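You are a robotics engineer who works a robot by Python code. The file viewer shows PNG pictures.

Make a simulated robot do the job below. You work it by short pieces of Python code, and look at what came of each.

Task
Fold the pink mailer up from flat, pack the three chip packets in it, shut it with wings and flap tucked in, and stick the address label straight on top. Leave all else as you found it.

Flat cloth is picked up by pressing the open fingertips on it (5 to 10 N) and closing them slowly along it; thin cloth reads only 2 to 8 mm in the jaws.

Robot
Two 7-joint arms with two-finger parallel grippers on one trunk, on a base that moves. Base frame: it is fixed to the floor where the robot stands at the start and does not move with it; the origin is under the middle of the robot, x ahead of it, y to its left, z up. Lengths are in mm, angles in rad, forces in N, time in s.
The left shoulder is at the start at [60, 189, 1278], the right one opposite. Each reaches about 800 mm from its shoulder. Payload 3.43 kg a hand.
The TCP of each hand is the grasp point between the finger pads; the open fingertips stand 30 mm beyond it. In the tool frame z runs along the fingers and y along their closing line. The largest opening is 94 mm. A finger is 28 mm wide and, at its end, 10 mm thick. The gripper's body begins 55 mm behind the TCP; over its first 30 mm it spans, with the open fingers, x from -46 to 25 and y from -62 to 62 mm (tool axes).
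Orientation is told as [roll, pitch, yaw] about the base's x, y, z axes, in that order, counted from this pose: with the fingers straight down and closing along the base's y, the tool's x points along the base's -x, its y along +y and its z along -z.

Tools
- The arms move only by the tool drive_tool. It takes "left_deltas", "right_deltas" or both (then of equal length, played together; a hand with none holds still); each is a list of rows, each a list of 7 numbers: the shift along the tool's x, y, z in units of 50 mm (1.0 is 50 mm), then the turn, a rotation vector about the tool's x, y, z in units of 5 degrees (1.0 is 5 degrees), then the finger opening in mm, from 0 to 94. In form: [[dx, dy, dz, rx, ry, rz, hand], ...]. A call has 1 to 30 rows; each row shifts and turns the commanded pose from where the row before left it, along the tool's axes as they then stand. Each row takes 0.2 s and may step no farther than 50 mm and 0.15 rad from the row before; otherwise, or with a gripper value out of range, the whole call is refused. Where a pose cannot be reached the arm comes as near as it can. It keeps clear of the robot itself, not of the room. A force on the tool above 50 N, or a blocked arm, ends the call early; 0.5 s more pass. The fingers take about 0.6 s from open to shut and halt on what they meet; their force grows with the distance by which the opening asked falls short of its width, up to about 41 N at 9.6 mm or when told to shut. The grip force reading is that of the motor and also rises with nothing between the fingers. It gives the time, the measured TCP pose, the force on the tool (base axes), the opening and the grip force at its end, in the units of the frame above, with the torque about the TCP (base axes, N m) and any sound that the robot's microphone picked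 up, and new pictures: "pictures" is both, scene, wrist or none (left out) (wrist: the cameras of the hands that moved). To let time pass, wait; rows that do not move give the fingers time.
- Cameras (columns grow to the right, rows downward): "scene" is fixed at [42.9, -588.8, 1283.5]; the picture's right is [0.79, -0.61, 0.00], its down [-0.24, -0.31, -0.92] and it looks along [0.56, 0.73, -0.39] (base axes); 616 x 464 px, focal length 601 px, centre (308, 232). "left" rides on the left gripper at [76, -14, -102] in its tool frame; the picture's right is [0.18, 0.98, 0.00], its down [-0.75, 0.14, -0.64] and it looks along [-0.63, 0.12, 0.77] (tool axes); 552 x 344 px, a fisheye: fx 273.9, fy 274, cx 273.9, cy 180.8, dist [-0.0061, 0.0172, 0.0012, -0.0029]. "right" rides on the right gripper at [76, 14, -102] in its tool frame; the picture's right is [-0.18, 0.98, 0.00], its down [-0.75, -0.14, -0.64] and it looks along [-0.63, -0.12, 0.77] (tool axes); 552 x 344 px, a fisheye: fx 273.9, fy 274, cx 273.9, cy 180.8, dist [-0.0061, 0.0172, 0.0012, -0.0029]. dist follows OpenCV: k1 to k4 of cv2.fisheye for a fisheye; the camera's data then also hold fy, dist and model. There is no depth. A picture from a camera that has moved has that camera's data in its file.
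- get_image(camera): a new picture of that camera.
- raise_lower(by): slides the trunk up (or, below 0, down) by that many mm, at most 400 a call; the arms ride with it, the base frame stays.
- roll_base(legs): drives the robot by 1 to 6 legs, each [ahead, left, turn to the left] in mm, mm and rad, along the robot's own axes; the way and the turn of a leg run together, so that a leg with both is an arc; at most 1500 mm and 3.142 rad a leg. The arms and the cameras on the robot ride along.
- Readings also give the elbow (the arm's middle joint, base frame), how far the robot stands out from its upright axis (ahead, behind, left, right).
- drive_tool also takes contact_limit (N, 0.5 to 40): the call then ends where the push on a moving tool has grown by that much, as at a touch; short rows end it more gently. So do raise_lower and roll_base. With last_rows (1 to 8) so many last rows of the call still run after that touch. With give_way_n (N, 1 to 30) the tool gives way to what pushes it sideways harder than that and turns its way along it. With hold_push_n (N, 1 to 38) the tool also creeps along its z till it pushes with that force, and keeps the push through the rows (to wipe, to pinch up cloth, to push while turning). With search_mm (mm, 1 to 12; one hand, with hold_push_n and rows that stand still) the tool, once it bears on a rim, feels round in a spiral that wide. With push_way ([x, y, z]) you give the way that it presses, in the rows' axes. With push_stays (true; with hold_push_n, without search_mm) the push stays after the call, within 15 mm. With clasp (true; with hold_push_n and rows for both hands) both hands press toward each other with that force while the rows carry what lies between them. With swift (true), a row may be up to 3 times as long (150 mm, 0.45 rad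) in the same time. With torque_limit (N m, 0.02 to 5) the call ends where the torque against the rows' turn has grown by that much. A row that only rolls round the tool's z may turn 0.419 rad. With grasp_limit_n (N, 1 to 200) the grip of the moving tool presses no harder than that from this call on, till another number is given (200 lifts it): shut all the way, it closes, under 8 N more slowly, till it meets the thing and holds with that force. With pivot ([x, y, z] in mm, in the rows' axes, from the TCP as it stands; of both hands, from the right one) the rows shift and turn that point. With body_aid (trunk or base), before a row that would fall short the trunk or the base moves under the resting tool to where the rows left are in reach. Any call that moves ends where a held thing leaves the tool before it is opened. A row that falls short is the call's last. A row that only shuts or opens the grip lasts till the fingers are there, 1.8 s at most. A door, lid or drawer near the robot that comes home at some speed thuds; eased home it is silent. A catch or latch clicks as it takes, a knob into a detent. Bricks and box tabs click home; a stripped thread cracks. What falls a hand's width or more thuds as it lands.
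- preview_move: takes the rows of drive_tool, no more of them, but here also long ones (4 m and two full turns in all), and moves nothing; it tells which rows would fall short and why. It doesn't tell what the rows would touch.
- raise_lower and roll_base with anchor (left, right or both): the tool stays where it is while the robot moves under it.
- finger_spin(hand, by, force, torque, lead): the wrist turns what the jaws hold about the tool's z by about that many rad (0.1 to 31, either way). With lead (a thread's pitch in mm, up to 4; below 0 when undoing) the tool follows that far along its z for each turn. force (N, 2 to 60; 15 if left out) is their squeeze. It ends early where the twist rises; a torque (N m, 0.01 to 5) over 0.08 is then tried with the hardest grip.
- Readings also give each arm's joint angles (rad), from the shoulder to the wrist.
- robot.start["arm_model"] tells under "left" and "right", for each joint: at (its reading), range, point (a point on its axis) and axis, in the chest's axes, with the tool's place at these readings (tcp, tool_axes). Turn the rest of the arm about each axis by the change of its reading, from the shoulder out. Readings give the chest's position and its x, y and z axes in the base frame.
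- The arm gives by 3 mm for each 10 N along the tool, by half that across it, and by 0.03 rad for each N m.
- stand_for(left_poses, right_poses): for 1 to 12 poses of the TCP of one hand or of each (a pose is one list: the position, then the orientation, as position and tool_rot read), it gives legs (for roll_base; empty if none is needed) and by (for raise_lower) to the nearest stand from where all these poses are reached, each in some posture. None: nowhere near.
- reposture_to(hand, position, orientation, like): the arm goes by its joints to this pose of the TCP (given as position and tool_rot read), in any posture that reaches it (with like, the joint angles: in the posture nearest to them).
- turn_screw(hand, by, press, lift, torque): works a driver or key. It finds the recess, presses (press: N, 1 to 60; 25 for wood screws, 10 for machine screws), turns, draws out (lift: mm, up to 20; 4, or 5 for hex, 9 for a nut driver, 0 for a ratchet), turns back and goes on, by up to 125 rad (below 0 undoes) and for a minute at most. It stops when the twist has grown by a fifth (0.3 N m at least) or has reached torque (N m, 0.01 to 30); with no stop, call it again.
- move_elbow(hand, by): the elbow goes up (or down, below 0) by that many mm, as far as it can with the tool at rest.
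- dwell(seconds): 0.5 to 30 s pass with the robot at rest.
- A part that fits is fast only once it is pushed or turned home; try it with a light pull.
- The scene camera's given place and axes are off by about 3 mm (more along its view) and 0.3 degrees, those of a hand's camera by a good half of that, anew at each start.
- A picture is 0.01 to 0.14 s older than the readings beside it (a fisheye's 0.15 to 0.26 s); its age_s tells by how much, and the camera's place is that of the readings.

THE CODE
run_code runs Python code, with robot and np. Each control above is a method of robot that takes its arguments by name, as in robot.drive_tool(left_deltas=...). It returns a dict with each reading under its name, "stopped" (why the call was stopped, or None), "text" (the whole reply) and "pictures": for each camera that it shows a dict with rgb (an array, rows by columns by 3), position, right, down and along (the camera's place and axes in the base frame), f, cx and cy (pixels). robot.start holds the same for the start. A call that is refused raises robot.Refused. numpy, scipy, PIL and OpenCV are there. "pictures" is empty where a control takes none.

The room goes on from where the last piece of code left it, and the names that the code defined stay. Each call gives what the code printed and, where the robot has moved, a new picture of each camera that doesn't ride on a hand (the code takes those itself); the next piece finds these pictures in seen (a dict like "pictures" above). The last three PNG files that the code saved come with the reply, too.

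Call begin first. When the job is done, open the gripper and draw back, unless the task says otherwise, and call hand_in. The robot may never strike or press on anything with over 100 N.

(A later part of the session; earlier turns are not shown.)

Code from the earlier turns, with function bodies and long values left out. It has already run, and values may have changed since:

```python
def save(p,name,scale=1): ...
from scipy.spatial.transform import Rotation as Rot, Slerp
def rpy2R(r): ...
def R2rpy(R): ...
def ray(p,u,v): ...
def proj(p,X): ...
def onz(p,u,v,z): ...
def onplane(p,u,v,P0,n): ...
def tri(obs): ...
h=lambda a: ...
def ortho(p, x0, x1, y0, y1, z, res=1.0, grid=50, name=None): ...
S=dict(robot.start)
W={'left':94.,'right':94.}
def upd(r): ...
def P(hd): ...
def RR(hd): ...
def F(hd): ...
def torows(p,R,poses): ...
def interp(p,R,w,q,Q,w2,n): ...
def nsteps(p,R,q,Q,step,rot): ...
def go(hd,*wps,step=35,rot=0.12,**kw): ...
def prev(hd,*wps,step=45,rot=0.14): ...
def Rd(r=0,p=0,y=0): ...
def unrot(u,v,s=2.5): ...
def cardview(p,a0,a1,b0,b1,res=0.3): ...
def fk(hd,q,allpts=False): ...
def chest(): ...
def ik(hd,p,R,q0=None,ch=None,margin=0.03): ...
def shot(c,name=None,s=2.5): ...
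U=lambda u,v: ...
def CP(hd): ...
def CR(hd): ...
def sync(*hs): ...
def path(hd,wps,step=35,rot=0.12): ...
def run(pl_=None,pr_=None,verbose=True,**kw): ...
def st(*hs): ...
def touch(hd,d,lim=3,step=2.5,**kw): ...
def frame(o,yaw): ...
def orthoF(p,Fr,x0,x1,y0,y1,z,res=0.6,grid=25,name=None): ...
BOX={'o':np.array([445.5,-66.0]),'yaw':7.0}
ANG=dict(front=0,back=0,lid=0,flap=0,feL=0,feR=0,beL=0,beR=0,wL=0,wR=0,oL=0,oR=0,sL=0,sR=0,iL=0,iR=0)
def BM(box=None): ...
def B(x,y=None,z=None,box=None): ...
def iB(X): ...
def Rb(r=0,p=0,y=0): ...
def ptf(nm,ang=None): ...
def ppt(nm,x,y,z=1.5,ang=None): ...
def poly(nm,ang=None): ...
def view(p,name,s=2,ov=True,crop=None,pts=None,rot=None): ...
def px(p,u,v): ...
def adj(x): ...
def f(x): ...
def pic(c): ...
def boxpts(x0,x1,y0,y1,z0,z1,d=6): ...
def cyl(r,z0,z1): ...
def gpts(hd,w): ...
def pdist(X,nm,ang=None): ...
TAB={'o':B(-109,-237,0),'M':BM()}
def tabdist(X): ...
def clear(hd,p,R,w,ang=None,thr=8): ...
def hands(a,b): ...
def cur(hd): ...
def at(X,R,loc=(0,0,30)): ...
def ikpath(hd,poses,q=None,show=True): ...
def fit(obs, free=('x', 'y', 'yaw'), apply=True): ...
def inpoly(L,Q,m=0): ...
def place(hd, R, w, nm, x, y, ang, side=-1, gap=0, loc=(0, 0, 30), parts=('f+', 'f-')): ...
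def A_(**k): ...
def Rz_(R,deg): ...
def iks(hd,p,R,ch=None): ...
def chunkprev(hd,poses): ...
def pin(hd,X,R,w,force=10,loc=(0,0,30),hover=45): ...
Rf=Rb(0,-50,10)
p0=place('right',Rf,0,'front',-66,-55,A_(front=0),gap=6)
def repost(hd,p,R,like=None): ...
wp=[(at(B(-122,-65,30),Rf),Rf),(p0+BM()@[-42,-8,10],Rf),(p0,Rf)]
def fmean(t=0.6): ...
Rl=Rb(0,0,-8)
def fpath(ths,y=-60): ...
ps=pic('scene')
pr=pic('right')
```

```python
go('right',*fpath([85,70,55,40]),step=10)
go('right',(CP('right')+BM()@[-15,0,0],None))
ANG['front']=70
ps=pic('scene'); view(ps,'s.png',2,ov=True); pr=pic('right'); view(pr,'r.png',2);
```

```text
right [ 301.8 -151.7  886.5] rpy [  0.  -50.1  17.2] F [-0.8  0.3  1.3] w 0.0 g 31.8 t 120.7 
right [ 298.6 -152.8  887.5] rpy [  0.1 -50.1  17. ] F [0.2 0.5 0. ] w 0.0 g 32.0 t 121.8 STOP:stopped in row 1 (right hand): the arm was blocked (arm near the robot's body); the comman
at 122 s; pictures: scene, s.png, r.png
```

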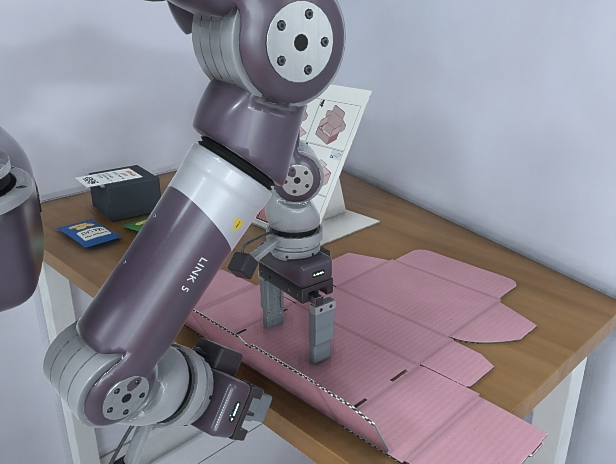

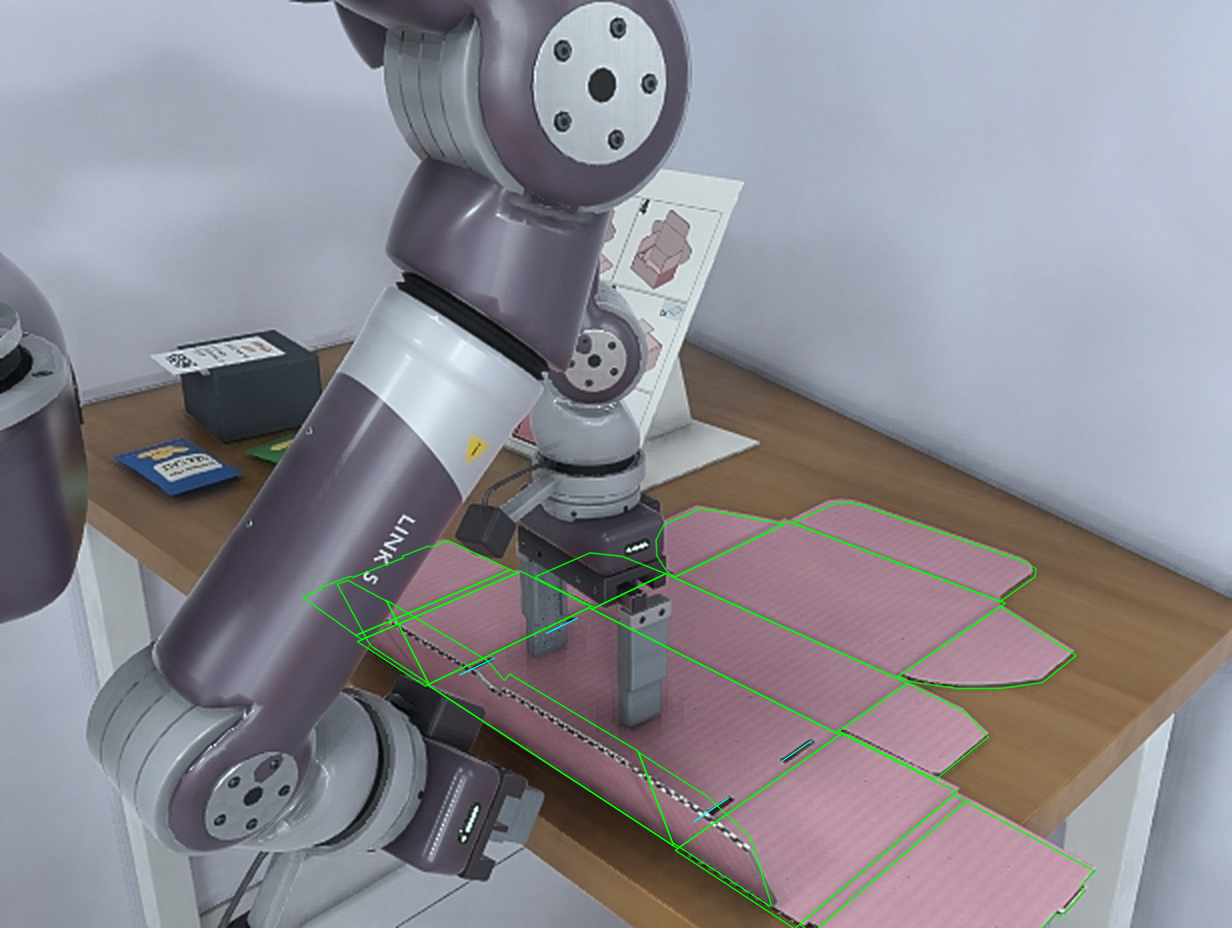

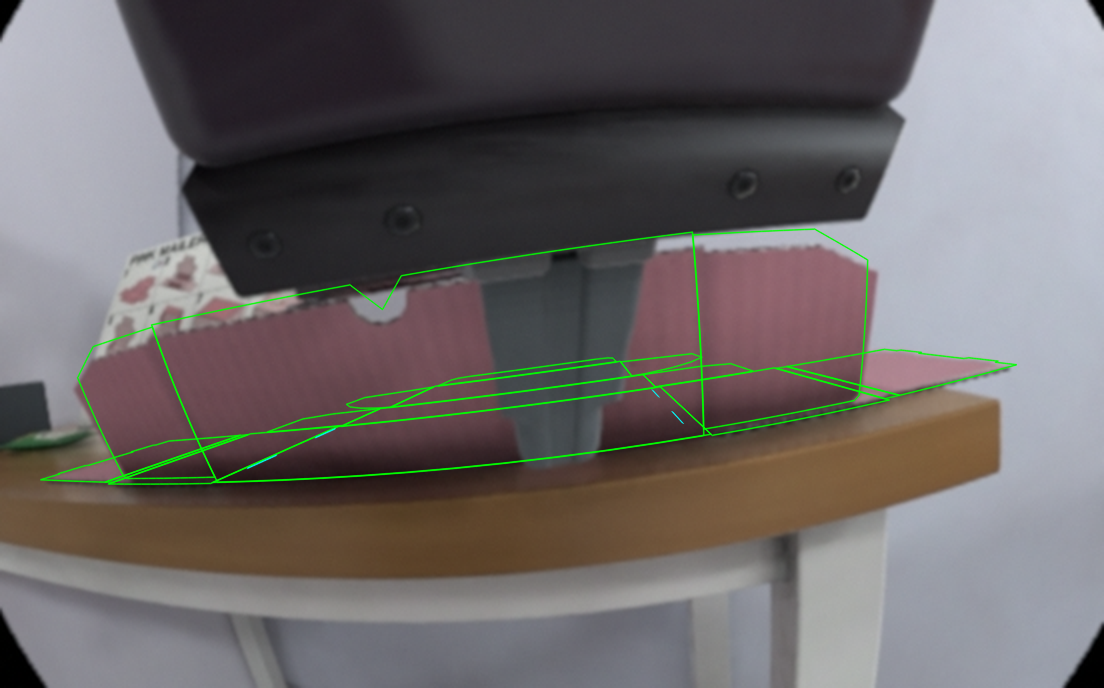

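```python
fit([(ps,750,851,'feR',-63,-180),(pr,877,272,'feR',-63,-180),(pr,75,390,'feL',-63,180)],('front',))
go('left',(CP('left')+[0,0,20],None),verbose=False)
Rl=Rb(0,0,-8)
pin('left',B(108,15,3),Rl,94,14,hover=18)
for th in(100,115,130,140):
    a=A_(front=th); p=place('right',Rf,0,'front',-60,-50,a); print(th,hands(cur('left'),(p,Rf,0)),clear('left',*cur('left'),a,thr=6))
for seg in([55,70,85,100],[115],[130]):
    go('right',*fpath(seg,-50),step=8,verbose=False); fmean(0.8); print(seg[-1],F('right'),F('left'))
    if S['bad']: break
ANG['front']=130
ps=pic('scene'); view(ps,'s1.png',2,ov=True,crop=(150,220,616,464))
go('right',*fpath([115,100,85,70],-50),step=10)
ANG['front']=90
ps=pic('scene'); view(ps,'s.png',2,ov=True,crop=(150,220,616,464)); pr=pic('right'); view(pr,'r.png',2);
```

```text
fit [373.  -77.9] 7.2 {'front': 64.2} res [4.4 2.7 4.4]
left [478.3 -50.2 872.6] rpy [ 0.1 -0.1 -1.3] F [-1.7  0.6 14.8] w 93.7 g 0.1 t 125.8 
100 35 ['f+/table 4', 'f+/base 1', 'f-/table 4', 'f-/base 1']
115 17 ['f+/table 4', 'f+/base 1', 'f-/table 4', 'f-/base 1']
130 2 ['f+/table 4', 'f+/base 1', 'f-/table 4', 'f-/base 1']
140 1 ['f+/table 4', 'f+/base 1', 'f-/table 4', 'f-/base 1']
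100 [-2.  -0.4 -0.4] [ 0.2  1.1 13.6]
115 [-3.5  0.3 -1.3] [ 0.1  0.6 13.5]
130 [-3.   1.2  0. ] [ 0.  -0.1 13.4]
right [ 322.3 -136.9  911.6] rpy [  0.2 -50.   17.1] F [ 0.8 -0.2  0.6] w 0.0 g 31.9 t 135.1
at 135 s; pictures: scene, s1.png, s.png, r.png
```

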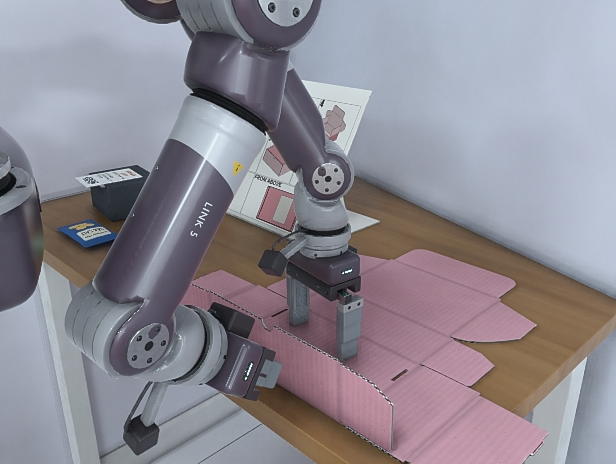

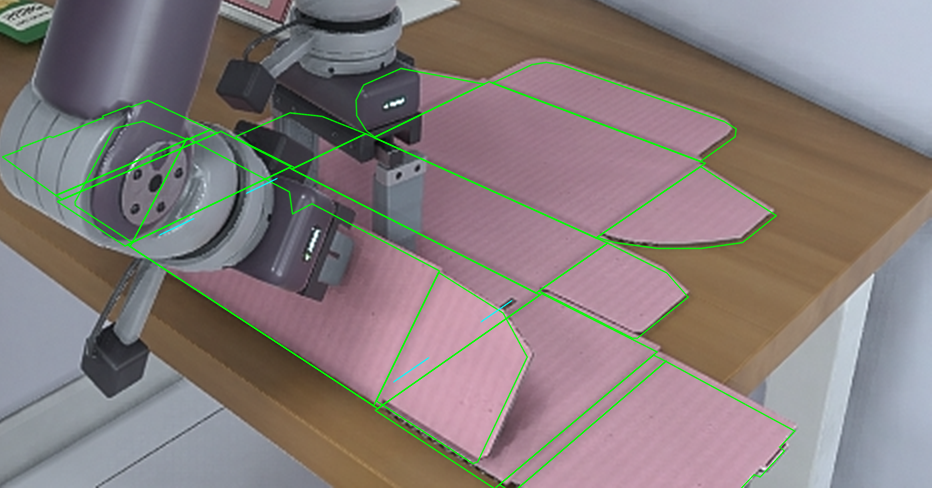

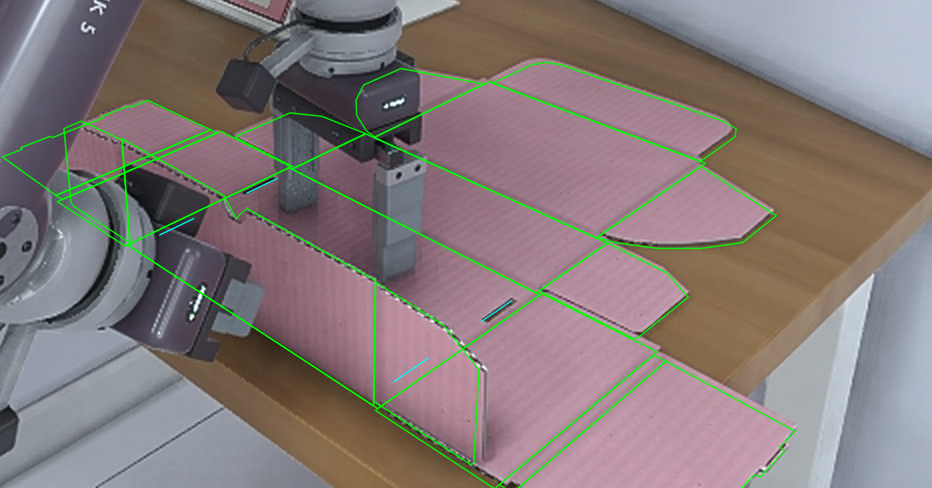

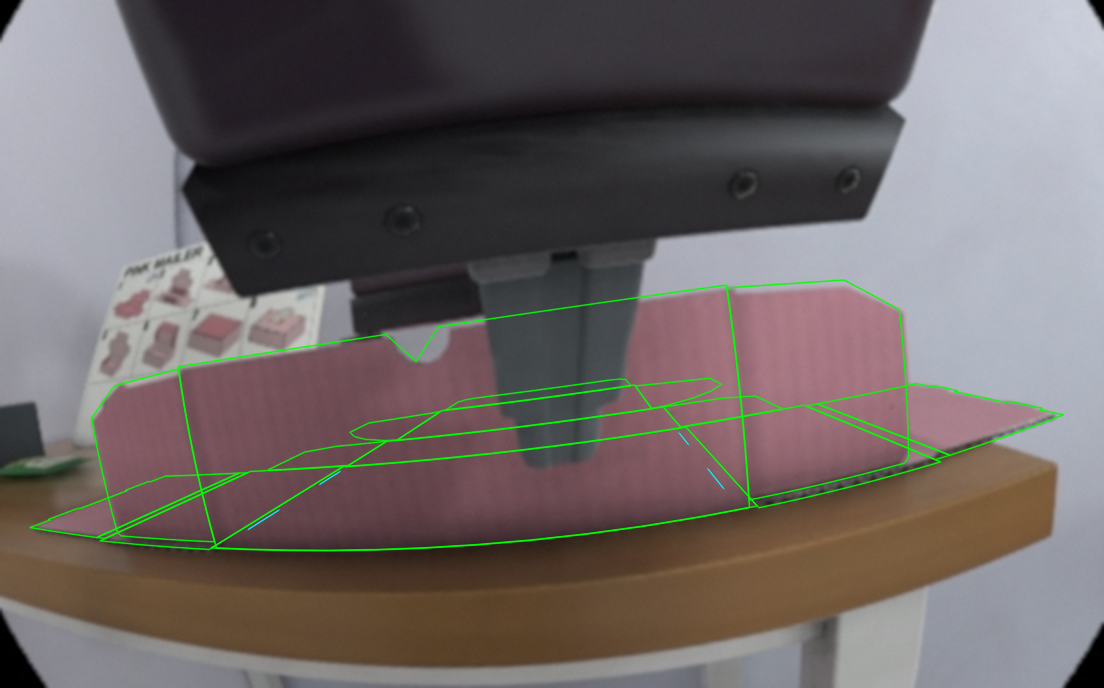

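```python
def T2B(u,v,z=0): return TAB['o']+TAB['M']@np.array([u,v,z])
def boxat(u,v,rel):
    yaw=7.0+rel; c=T2B(u,v); o=c[:2]-Rot.from_euler('z',yaw,degrees=True).as_matrix()[:2,0]*74
    return {'o':o,'yaw':yaw}
def Raxes(z,x):   # tool z and (roughly) tool x given in box axes
    z=np.array(z,float); z/=np.linalg.norm(z); x=np.array(x,float); x-=z*(x@z); x/=np.linalg.norm(x)
    return BM()@np.stack([x,np.cross(z,x),z],1)
OLD=dict(BOX); NEW=boxat(130,165,-50); BOX.update(NEW); print(NEW)
ch=chest(); ch2=(ch[0]+[0,0,-120],ch[1])
for xs in([0,0,1],[0,0,-1],[1,0,0]):
    R=Raxes([0.1,1,0],xs)
    p=at(B(270,-85,-22),R); print(xs,clear('right',p,R,0),[np.round(q,2).tolist() for q in iks('right',p,R,ch2)])
Rl=Rb(0,-15,0); print([np.round(q,2).tolist() for q in iks('left',at(B(95,0,3),Rl),Rl,ch2)])
Rl=Rb(0,0,-90); print([np.round(q,2).tolist() for q in iks('left',at(B(0,40,50),Rl),Rl)])
BOX.update(OLD)
```

```text
{'o': array([420.8, -83.4]), 'yaw': -43.0}
[0, 0, 1] ['body/beR 0', 'body/wR 0'] [[0.74, 1.65, 0.38, 0.66, -1.47, -1.52, -2.68]]
[0, 0, -1] ['body/beR 2', 'body/wR 2'] [[0.74, 1.65, 0.36, 0.67, -1.47, -1.52, 0.45]]
[1, 0, 0] ['body/beR -0', 'body/wR 0'] [[0.74, 1.69, 0.25, 0.78, -1.47, -1.52, -1.15]]
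[[-0.65, 0.94, 0.36, 1.18, 0.07, 0.4, -0.16]]
[[-0.55, 1.02, 0.43, 1.2, 0.0, 0.49, -1.77]]
at 135 s; pictures: none, as the robot has not moved
```

```python
go('right',(at(B(-45,-150,120),Rf),Rf),(at(B(-20,-300,190),Rb(0,-50,25)),Rb(0,-50,25)),step=25)
go('left',(CP('left')+[0,0,110],None),verbose=False)
Rl=Rb(0,0,-90)
go('left',(at(B(0,45,115),Rl),Rl,40),(at(B(0,45,90),Rl),Rl,40))
ps=pic('scene'); view(ps,'s.png',2,ov=True); pl=pic('left'); view(pl,'l.png',2);
```

```text
>> right hand out of reach, approached as far as the arm can: row 1 (row 1: the arm would meet the robot's body; short by 17.0 mm and 0.0 rad)
right [ 321.7 -144.9  914.4] rpy [  0.2 -50.   17.1] F [ 0.6  0.3 -0.4] w 0.0 g 31.4 t 135.6 
left [366.9 -33.7 954.8] rpy [ -0.1  -0.1 -82.6] F [ 1.4  0.  -0.3] w 40.2 g 0.1 t 140.0
at 140 s; pictures: scene, s.png, l.png
```

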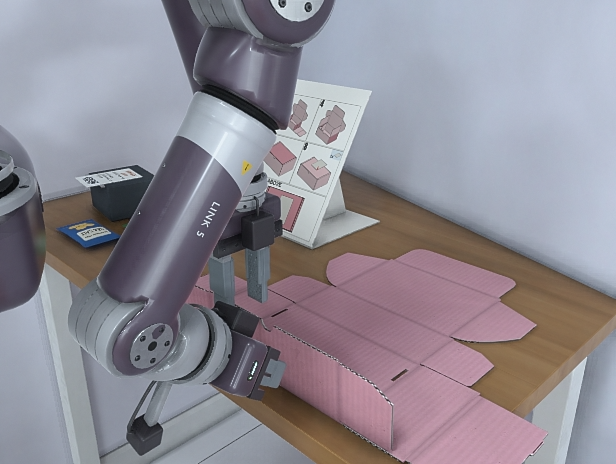

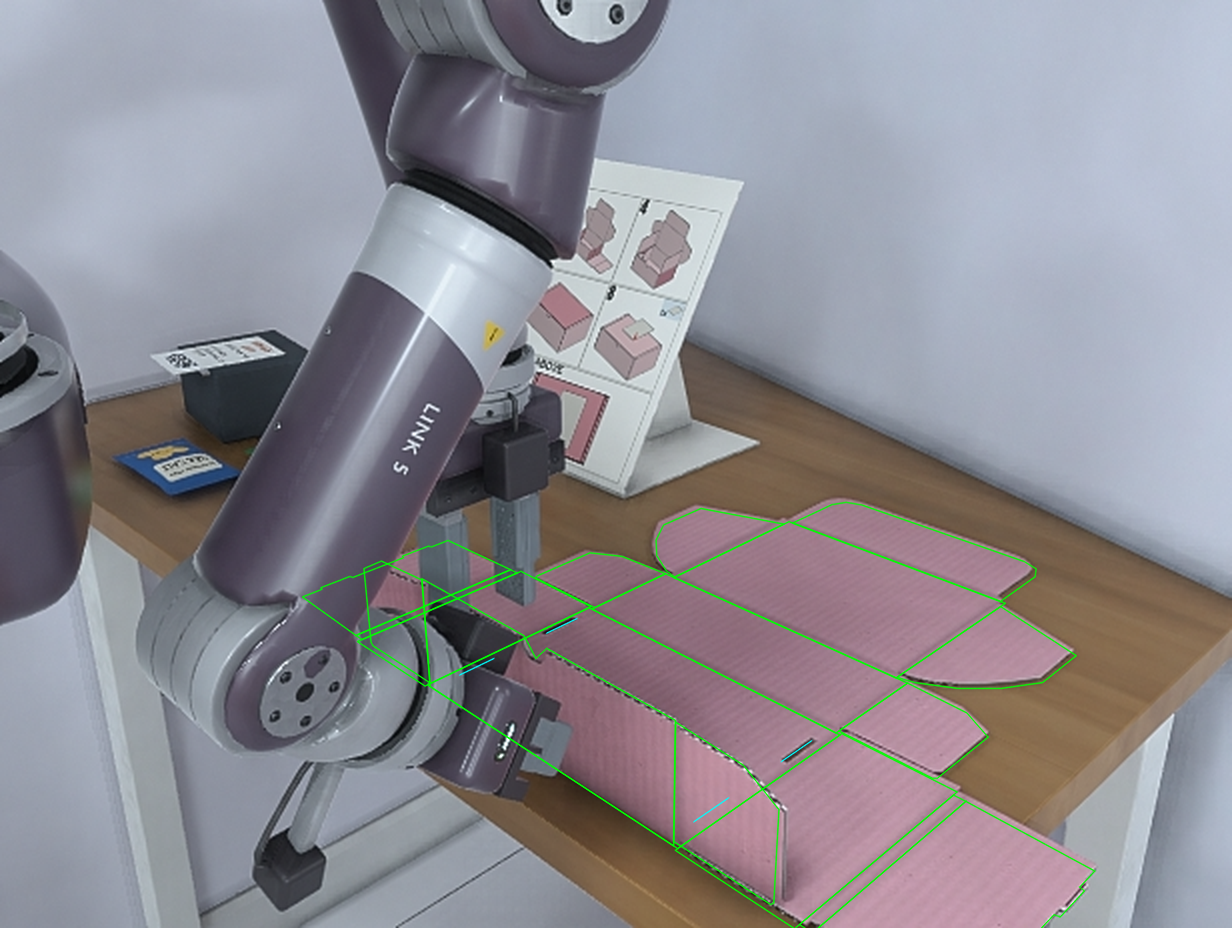

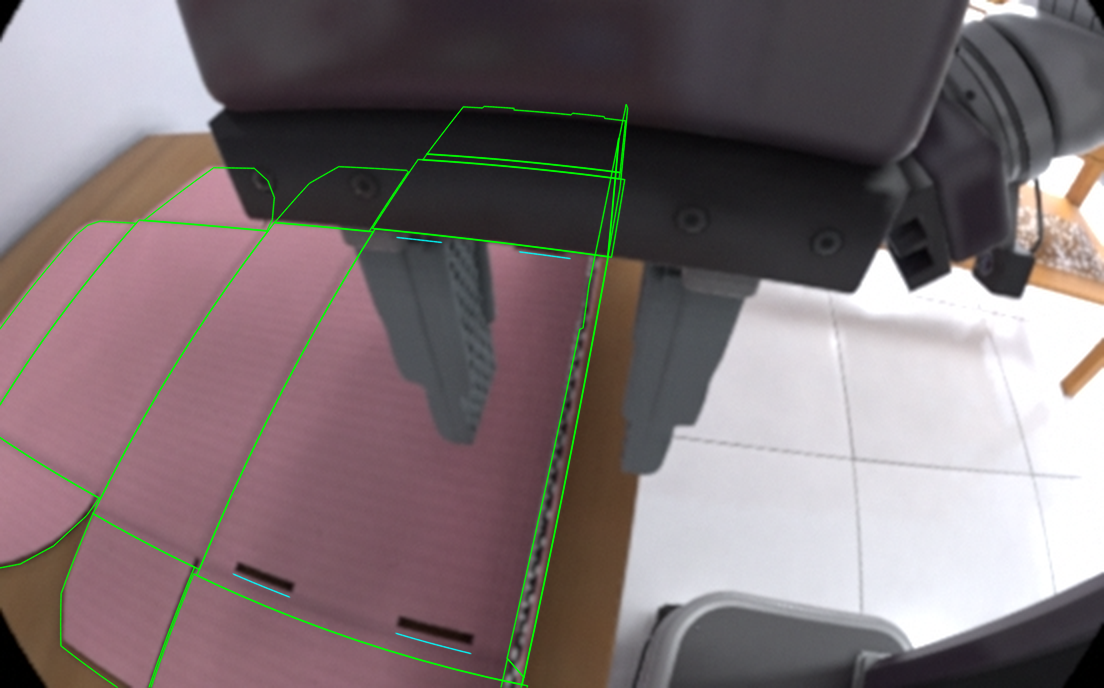

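```python
_run=run
class Halt(Exception): pass
def run(pl_=None,pr_=None,verbose=True,mind=8,**kw):
    n=max(len(pl_ or []),len(pr_ or []))
    if mind is not None:
        for i in range(n):
            a=pl_[min(i,len(pl_)-1)] if pl_ else cur('left'); b=pr_[min(i,len(pr_)-1)] if pr_ else cur('right')
            if np.linalg.norm(a[0]-b[0])<380 and hands(a,b)<mind: raise Halt(f'hands too near at row {i}: {hands(a,b)}')
    r=_run(pl_,pr_,verbose,**kw)
    if S['bad'] and not('contact_limit' in kw and 'as much as was asked' in str(r['stopped'])):
        st(); raise Halt('move ended early: '+str(r['stopped']))
    return r
print(S['right_joint angles'],hands(cur('left'),cur('right')))
wp=[(at(B(-35,-120,75),Rb(0,-38,10)),Rb(0,-38,10)),(at(B(-35,-230,110),Rb(0,-35,10)),Rb(0,-35,10)),(at(B(0,-330,150),Rb(0,-50,20)),Rb(0,-50,20))]
for p,R in wp: print(clear('right',p,R,0))
chunkprev('right',path('right',wp,25))
```

```text
[0.009, 0.808, 1.22, 1.742, -0.237, -1.48, -0.18] 34
[]
[]
[]
every row is in reach
at 140 s; pictures: scene
```

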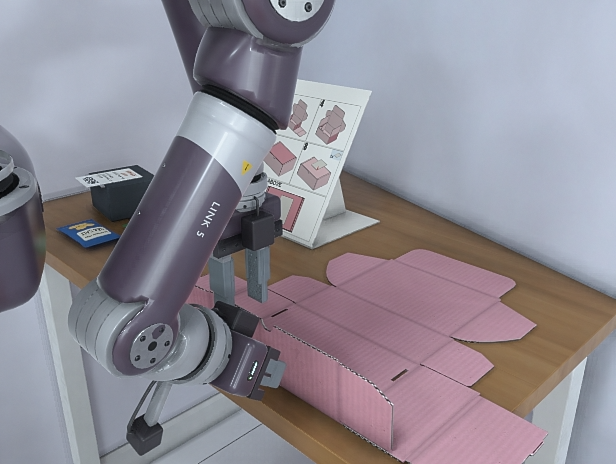

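```python
go('right',*wp,step=25)
go('left',(at(B(1,45,38),Rl),Rl,40),step=20)
go('left',(None,None,0),grasp_limit_n=15)
def carry(hd,new,n=14,lift=0,**kw):
    o0=B(0,0,0); M0=BM(); pl=M0.T@(CP(hd)-o0); Rl_=M0.T@CR(hd); c0=B(74,0,0); c1=B(74,0,0,box=new); out=[]
    for i in range(1,n+1):
        t=i/n; M=Rot.from_euler('z',BOX['yaw']+t*(new['yaw']-BOX['yaw']),degrees=True).as_matrix(); o=c0+t*(c1-c0)-M[:,0]*74
        out.append((o+M@pl+[0,0,lift*(i<n)],M@Rl_,W[hd]))
    r=run(out if hd=='left' else None,out if hd=='right' else None,**kw); BOX.update(new); return r
carry('left',NEW,20)
ps=pic('scene'); view(ps,'s.png',2,ov=True); pl=pic('left'); view(pl,'l.png',2);
```

```text
>> right hand out of reach, approached as far as the arm can: row 1 (row 1: the arm would meet the robot's body; short by 8.0 mm and 0.035 rad)
right [ 324.4 -158.   919. ] rpy [ -0.1 -47.6  17.4] F [ 0.7 -0.2 -1.2] w 0.0 g 31.7 t 140.6 
left [367.1 -34.2 954.8] rpy [ -0.1  -0.1 -82.4] F [-1.   0.3  0.4] w 40.2 g 0.0 t 140.6 
right [ 324.4 -158.   919. ] rpy [ -0.1 -47.6  17.4] F [ 0.7 -0.2 -1.2] w 0.0 g 31.7 t 140.6 
Traceback (most recent call last):
  File "code38", line 2, in <module>
    go('right',*wp,step=25)
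    ~~^^^^^^^^^^^^^^^^^^^^^
  File "code4", line 52, in go
    return run(ps_ if hd=='left' else None, ps_ if hd=='right' else None,**kw)
  File "code37", line 12, in run
    st(); raise Halt('move ended early: '+str(r['stopped']))
          ^^^^^^^^^^^^^^^^^^^^^^^^^^^^^^^^^^^^^^^^^^^^^^^^^^
Halt: move ended early: None
at 141 s; pictures: scene
```

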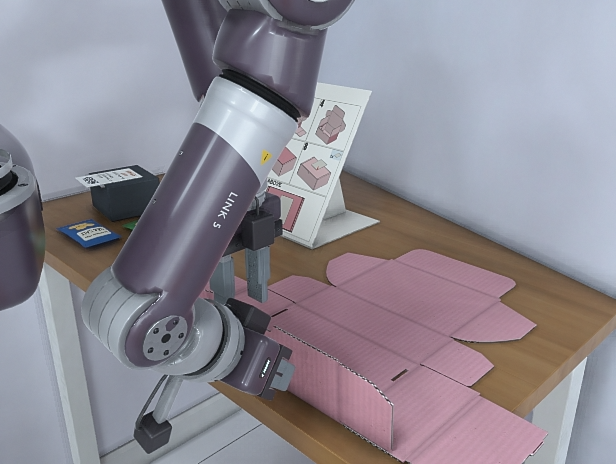

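```python
tipn=CP('right')+CR('right')[:,2]*30; print(iB(tipn))
R1=Rb(0,-28,10)
go('right',(at(B(-36,-95,55),R1),R1),step=10,rot=0.06)
go('right',(at(B(-36,-230,70),R1),R1),(at(B(0,-330,130),Rb(0,-45,20)),Rb(0,-45,20)),step=20,rot=0.08)
print(S['right_joint angles'])
```

```text
[-36.5 -69.5  60.3]
right [ 336.9 -181.2  921.7] rpy [  0.  -27.9  17.5] F [-0.9 -0.5  0.1] w 0.0 g 31.5 t 142.2 
right [ 397.8 -412.9  989. ] rpy [  0.2 -44.7  27. ] F [ 0.  -0.2  0. ] w 0.0 g 32.0 t 145.6 
[0.946, 0.867, 0.389, 1.74, -1.571, -0.77, 0.209]
at 146 s; pictures: scene
```

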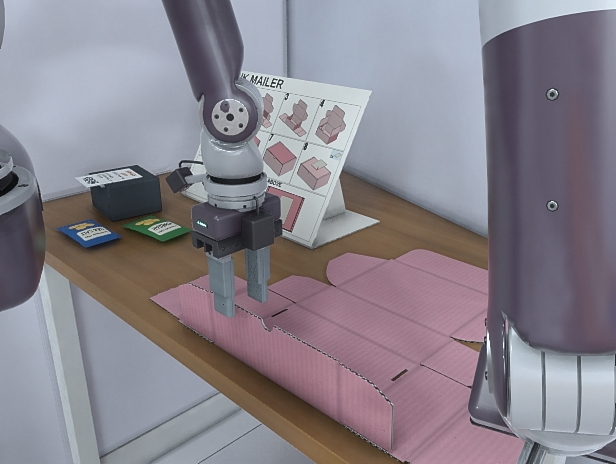

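```python
go('left',(at(B(1,45,38),Rl),Rl,40),step=20)
go('left',(None,None,0),grasp_limit_n=15)
def carry(hd,new,n=14,lift=0,**kw):
    o0=B(0,0,0); M0=BM(); pl=M0.T@(CP(hd)-o0); Rl_=M0.T@CR(hd); c0=B(74,0,0); c1=B(74,0,0,box=new); out=[]
    for i in range(1,n+1):
        t=i/n; M=Rot.from_euler('z',BOX['yaw']+t*(new['yaw']-BOX['yaw']),degrees=True).as_matrix(); o=c0+t*(c1-c0)-M[:,0]*74
        out.append((o+M@pl+[0,0,lift*(i<n)],M@Rl_,W[hd]))
    r=run(out if hd=='left' else None,out if hd=='right' else None,**kw); BOX.update(new); return r
carry('left',NEW,20)
ps=pic('scene'); view(ps,'s.png',2,ov=True); pl=pic('left'); view(pl,'l.png',2);
```

```text
left [368.1 -35.3 904.2] rpy [ -0.2  -0.1 -82.4] F [-0.4  0.4  0.2] w 40.2 g 0.1 t 146.5 
left [367.6 -34.8 904.4] rpy [  0.1  -0.1 -82.4] F [0.  0.7 1.4] w 7.5 g 14.4 t 149.1 
left [452.7 -51.8 902.7] rpy [  -0.3   -0.3 -132.8] F [0.2 0.6 0.3] w 7.6 g 14.2 t 153.5
at 153 s; pictures: scene, s.png, l.png
```

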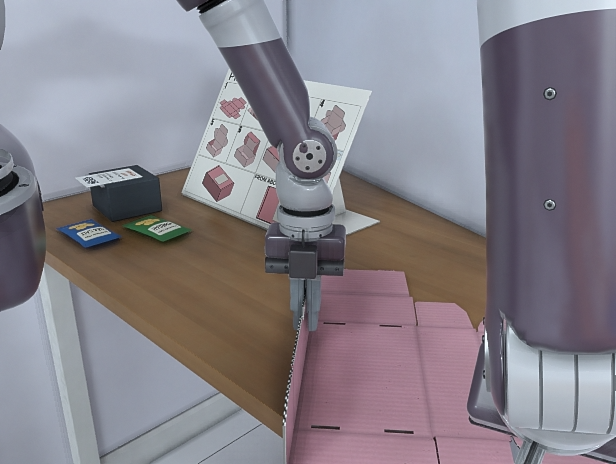

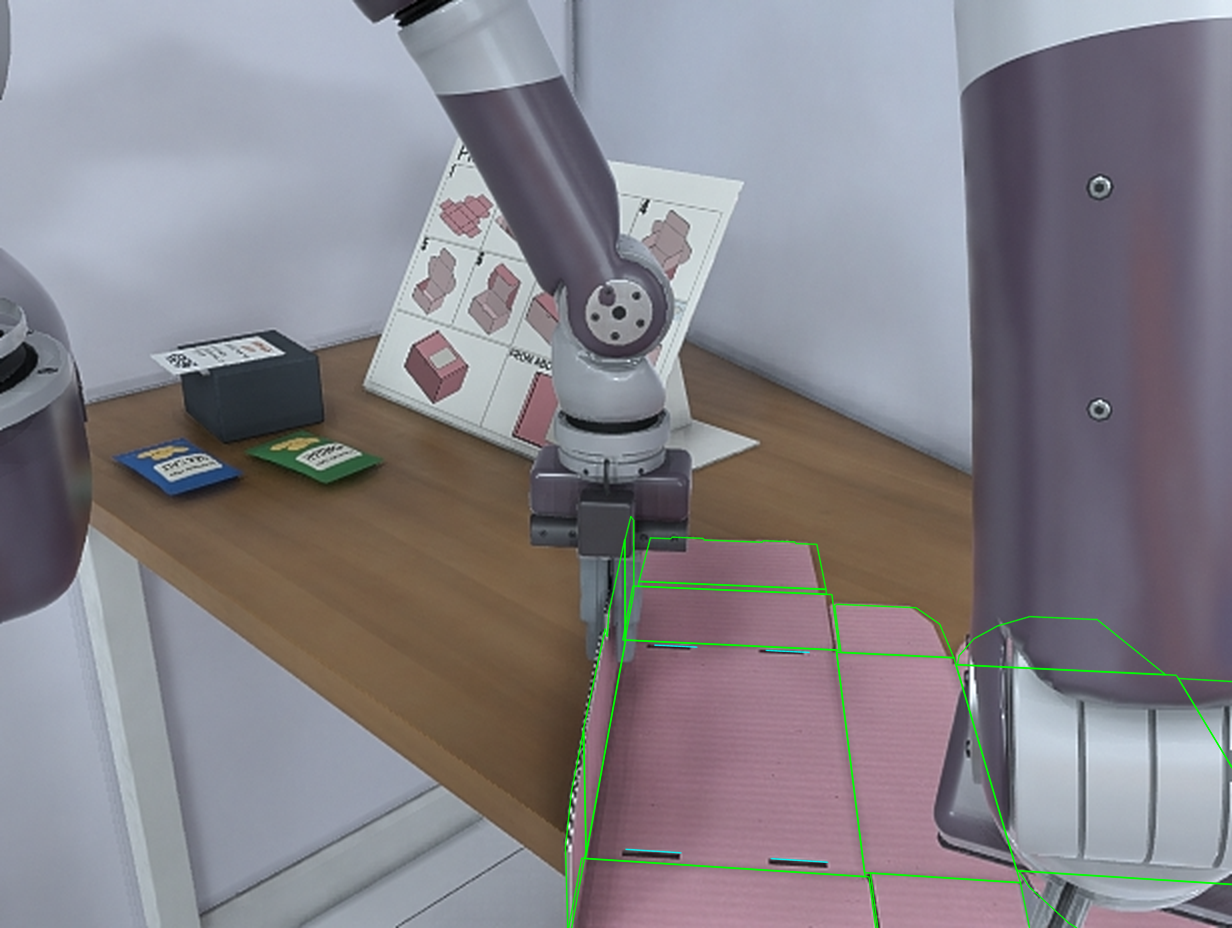

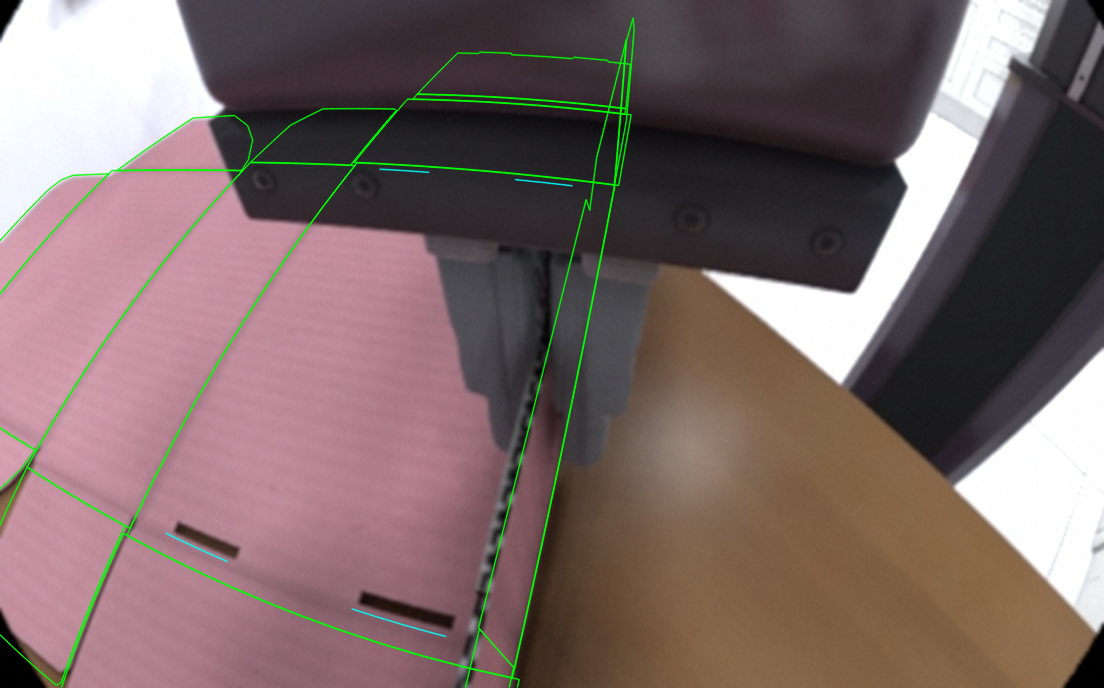

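```python
go('left',(None,None,40)); go('left',(CP('left')+[0,0,90],None,40))
def trunk(by,**kw):
    r=upd(robot.raise_lower(by=by,**kw)); sync(); print(S['chest position'],r['stopped']); st(); return r
trunk(-100,anchor='both')
fit([(ps,652,855,'base',36,-106.5,3),(ps,799,864,'base',114,-106.5,3),(ps,672,648,'base',36,106.5,3),(ps,785,653,'base',114,106.5,3),(pl,207,540,'base',114,106.5,3),(pl,407,610,'base',36,106.5,3)])
for lx,pt in[(55,-15),(60,-20),(70,-25),(75,-28),(85,-35)]:
    Rl=Rb(0,pt,0); p=at(B(lx,0,3),Rl,(14,0,30))
    print(lx,pt,[(th,[c for c in clear('left',p,Rl,94,A_(back=th,lid=14),thr=6) if 'base' not in c and 'table' not in c]) for th in(95,105,115)])
```

```text
left [452.5 -51.9 904.2] rpy [   0.1   -0.1 -132.7] F [-1.  -0.8 -0.6] w 39.9 g 0.0 t 154.0 
left [451.8 -51.1 992.7] rpy [   0.1   -0.1 -132.7] F [-0.2 -0.2  0.2] w 39.9 g 0.0 t 155.1 
[2.1, -1.8, 1183.8] None
left [451.8 -50.7 992.6] rpy [   0.1   -0.1 -132.7] F [ 0.6  0.2 -0.6] w 39.9 g 0.0 t 158.0 
right [ 398.8 -412.7  989.1] rpy [  0.3 -44.6  26.9] F [-0.4  0.4 -0.6] w 0.0 g 31.3 t 158.0 
fit [416.8 -86. ] -42.5 {} res [0.5 0.2 0.5 0.6 1.4 0.5]
55 -15 [(95, []), (105, ['body/lid -1', 'body/flap -1']), (115, ['body/lid -1', 'body/flap -1'])]
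60 -20 [(95, []), (105, ['body/flap -1']), (115, ['body/lid -1', 'body/flap -1'])]
70 -25 [(95, []), (105, []), (115, ['body/lid -1', 'body/flap -1'])]
75 -28 [(95, []), (105, []), (115, ['body/lid -1', 'body/flap -1'])]
85 -35 [(95, ['body/front 5']), (105, ['body/front 5']), (115, ['body/front 5', 'body/lid -1', 'body/flap -1'])]
at 158 s; pictures: scene
```

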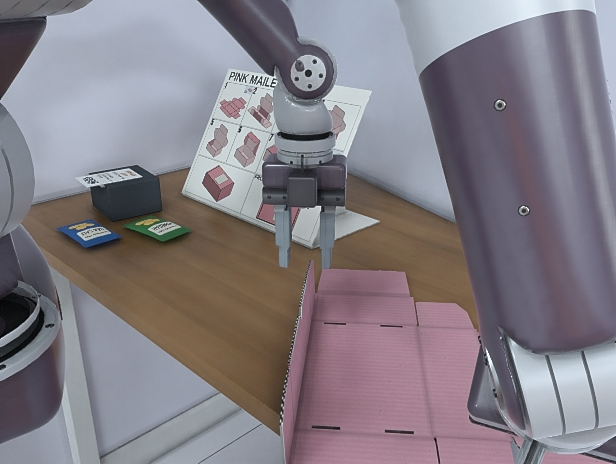

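```python
Rl=Rb(0,-28,0)
go('left',(at(B(75,-20,125),Rl,(14,0,30)),Rl,94))
def chk(hd,poses,ang=None,thr=6,skip=()):
    bad=[]
    for i,(p,R,w) in enumerate(poses):
        c=[x for x in clear(hd,p,R,w,ang,thr) if not any(s in x for s in skip)]
        if c: bad.append((i,c))
    print(hd,'rows',len(poses),'near:',bad); return bad
chk('left',path('left',[(at(B(75,-20,12),Rl,(14,0,30)),Rl,94)],10))
pin('left',B(75,-20,3),Rl,94,14,loc=(14,0,30))
Rr=Raxes([0,1,0.03],[1,0,0])
wp=[(at(B(240,-215,120),Raxes([0.1,1,-0.5],[1,0,0])),Raxes([0.1,1,-0.5],[1,0,0])),(at(B(272,-205,60),Rr),Rr),(at(B(272,-200,-22),Rr),Rr),(at(B(272,-101,-20),Rr),Rr)]
pp=path('right',wp,25); chk('right',pp); w_,Qs=ikpath('right',pp); chunkprev('right',pp)
print(iB(CP('right')),[fk('right',q,True)[2][3]+chest()[0] for q in Qs[::6]])
```

```text
left [ 454.5 -152.3  997.1] rpy [ -0.1 -28.2 -42.6] F [-0.5  0.8  0.5] w 93.9 g 0.1 t 161.4 
left rows 12 near: []
left [ 455.3 -150.5  875.9] rpy [  0.1 -28.1 -42.7] F [ 0.6  2.1 14.5] w 93.9 g 0.0 t 165.3 
right rows 29 near: []
right worst 7.8 last q [0.78, 2.17, -0.17, 0.43, -1.58, -1.62, -0.86]
right hand would fall short: row 25 (row 25: the arm is stretched; short by 19.0 mm and 0.0 rad; the last pose is in reach with the trunk moved by -100.0 mm; with body_aid the robot looks for a place from which the rows are in reach)
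[ 207.3 -253.1  150.6] [array([ 197.8, -383.1, 1375.6]), array([ 198.7, -401.7, 1344.7]), array([ 205.4, -418.7, 1310. ]), array([ 222.7, -450.3, 1187.6]), array([ 199.3, -404.2,  984. ])]
at 165 s; pictures: scene
```

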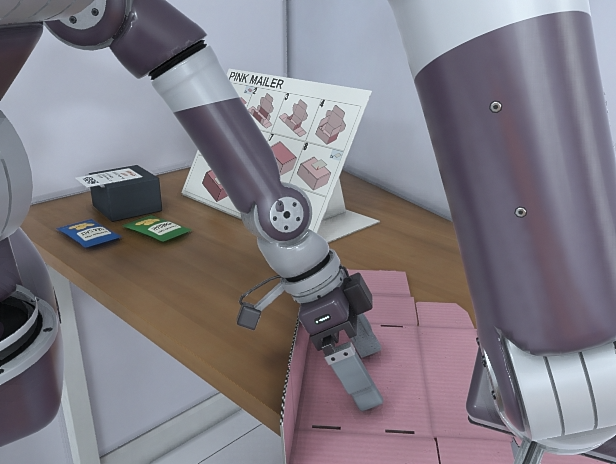

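```python
go('left',(CP('left')+[0,0,22],None))
trunk(-70,anchor='both')
pin('left',B(75,-20,3),Rl,94,14,loc=(14,0,30),hover=16)
wp=[(at(B(240,-215,120),Raxes([0.1,1,-0.5],[1,0,0])),Raxes([0.1,1,-0.5],[1,0,0])),(at(B(272,-200,60),Rr),Rr),(at(B(272,-195,-22),Rr),Rr)]
pp=path('right',wp,25); chk('right',pp); chunkprev('right',pp)
go('right',*wp,step=25)
ps=pic('scene'); view(ps,'s.png',2,ov=True); pr=pic('right'); view(pr,'r.png',2);
```

```text
left [ 455.1 -149.7  891.6] rpy [  0.1 -27.7 -42.6] F [-0.2 -0.4 -0.1] w 93.9 g 0.2 t 166.0 
[0.0, -1.3, 1141.4] None
left [ 456.3 -151.4  893.6] rpy [  0.1 -27.7 -42.6] F [-0.4  0.5 -0.1] w 93.9 g 0.0 t 168.8 
right [ 397.6 -414.   989.9] rpy [  0.2 -44.7  26.9] F [-0.4 -0.1  0.6] w 0.0 g 32.3 t 168.8 
left [ 456.  -150.1  875.3] rpy [  0.  -28.4 -42.7] F [-1.9  2.9 14.2] w 93.8 g 0.1 t 171.8 
right rows 25 near: []
every row is in reach
right [ 466.1 -434.   815.9] rpy [-91.7   0.1 137.7] F [-0.4 -0.5  0.2] w 0.0 g 31.4 t 177.4
at 177 s; pictures: scene, s.png, r.png
```

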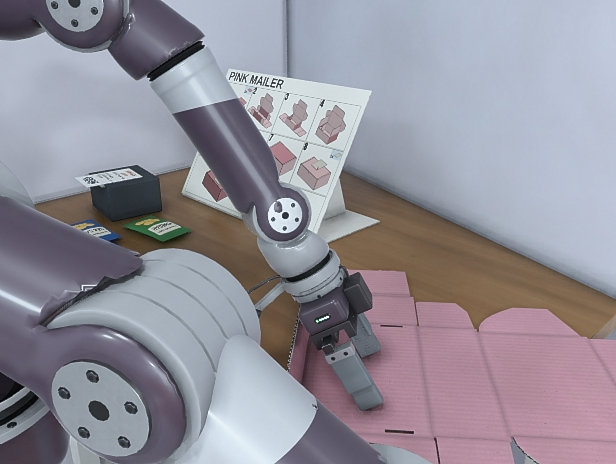

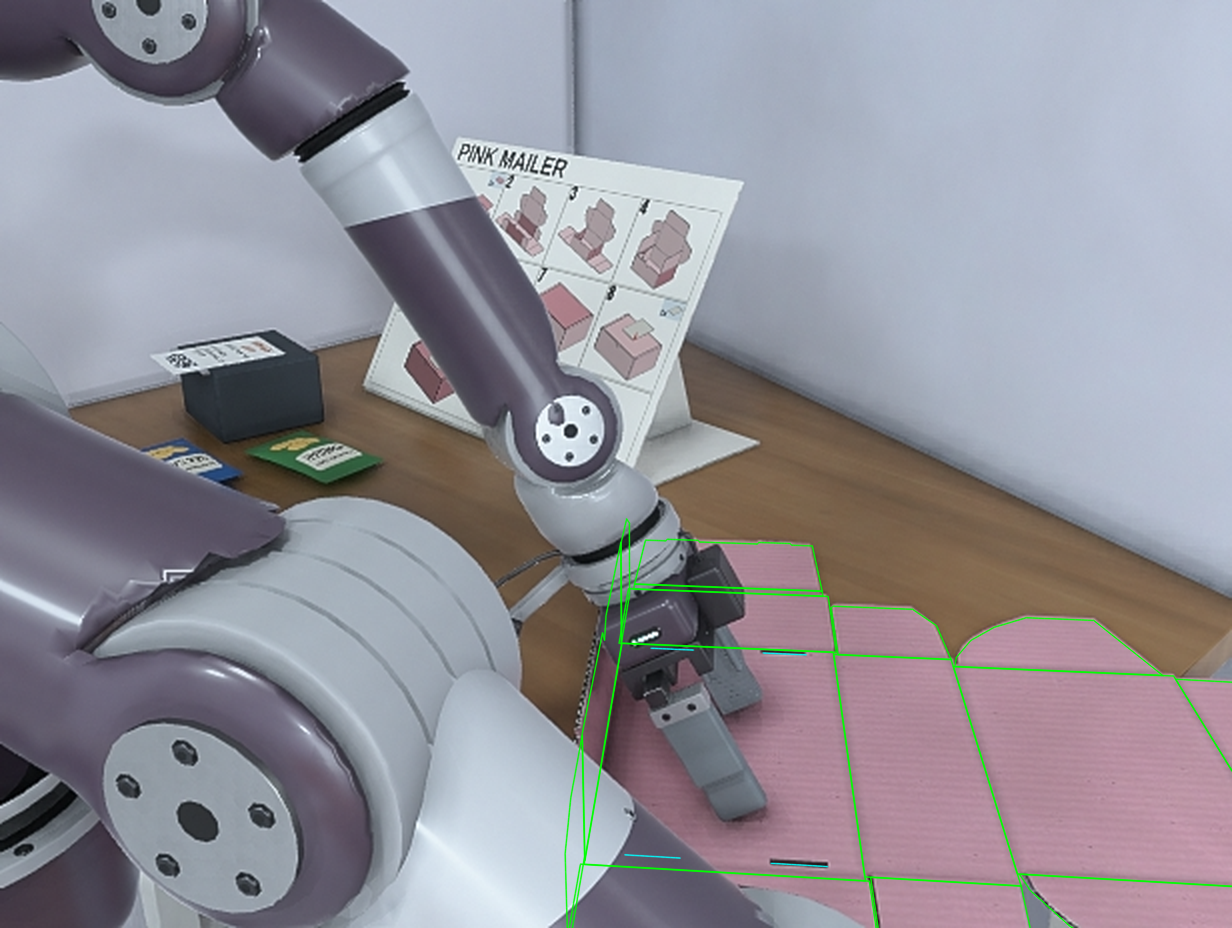

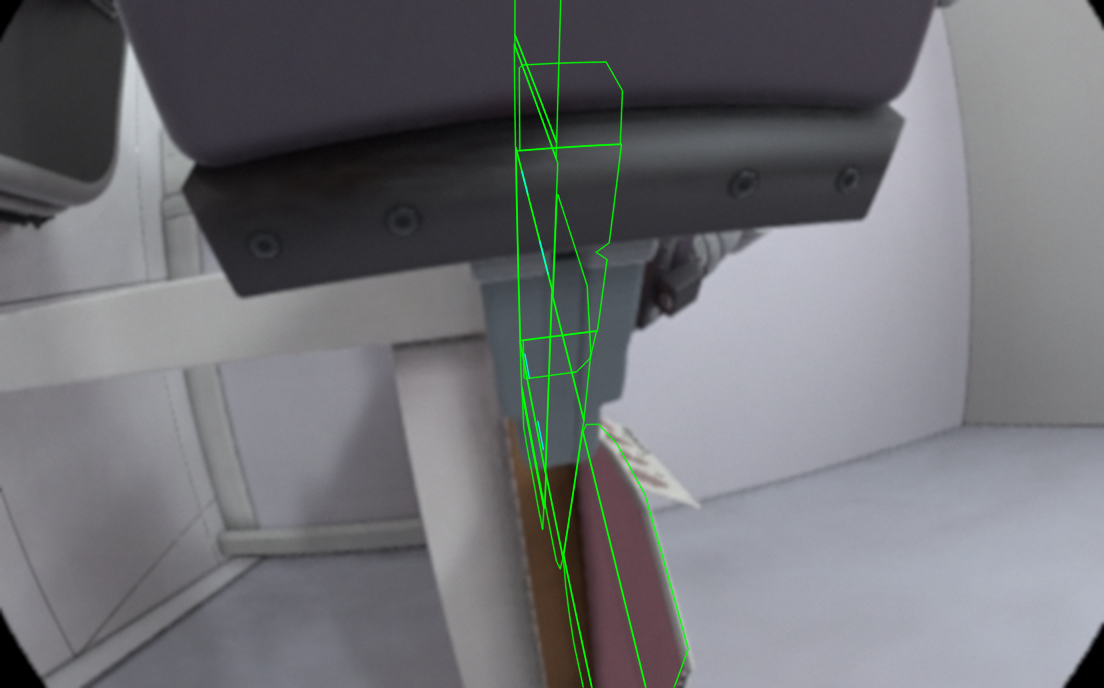

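```python
def bpose(th,ld=10,x=272,R=None):
    R=Rr if R is None else R
    return (place('right',R,0,'wR',x,-103,A_(back=th,lid=ld)),R,0)
pp=path('right',[(at(B(272,-103,-22),Rr),Rr)],15); chk('right',pp,thr=3)
for th in(0,15,30,60,90,100): p=bpose(th,min(10,th)); print(th,iB(p[0]+Rr[:,2]*30),clear('right',*p,A_(back=th,lid=min(10,th)),5))
run(None,pp)
for seg in([5,15],[25,35],[45,60]):
    go('right',*[bpose(t,min(10,t*0.6)) for t in seg],step=10,verbose=False); fmean(0.8); print(seg[-1],BM().T@F('right'),F('left'))
ANG.update(back=60,lid=10)
ps=pic('scene'); view(ps,'s.png',2,ov=True); pr=pic('right'); view(pr,'r.png',2);
```

```text
right rows 7 near: []
0 [ 272.  -103.   -13.2] ['f-/lid 3', 'f-/wR -0']
15 [ 273.4 -103.    23.2] ['f-/lid 3', 'f-/wR -0']
30 [ 264.3 -103.    54. ] ['f-/lid 3', 'f-/wR -0']
60 [ 221.1 -103.   105.6] ['f+/lid 5', 'f+/wR 5', 'f-/lid 1', 'f-/wR -0', 'body/beR 5']
90 [ 158.  -103.   127.9] ['f+/lid 1', 'f+/wR -0', 'f-/lid 3', 'f-/wR 2']
100 [ 137.8 -103.   128.5] ['f+/lid 2', 'f+/wR -0', 'f-/wR 5', 'body/beR 5']
right [ 528.6 -367.2  816.6] rpy [-91.7   0.1 137.6] F [ 0.9  0.1 -0.2] w 0.0 g 31.8 t 179.1 
15 [-1.  -0.9 -3.2] [-1.3  2.3 15.7]
35 [ 0.8 -1.2 -2.9] [ 0.1  0.8 12.9]
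60 [ 1.4  0.1 -0.8] [-1.6  2.8 14.9]
at 186 s; pictures: scene, s.png, r.png
```

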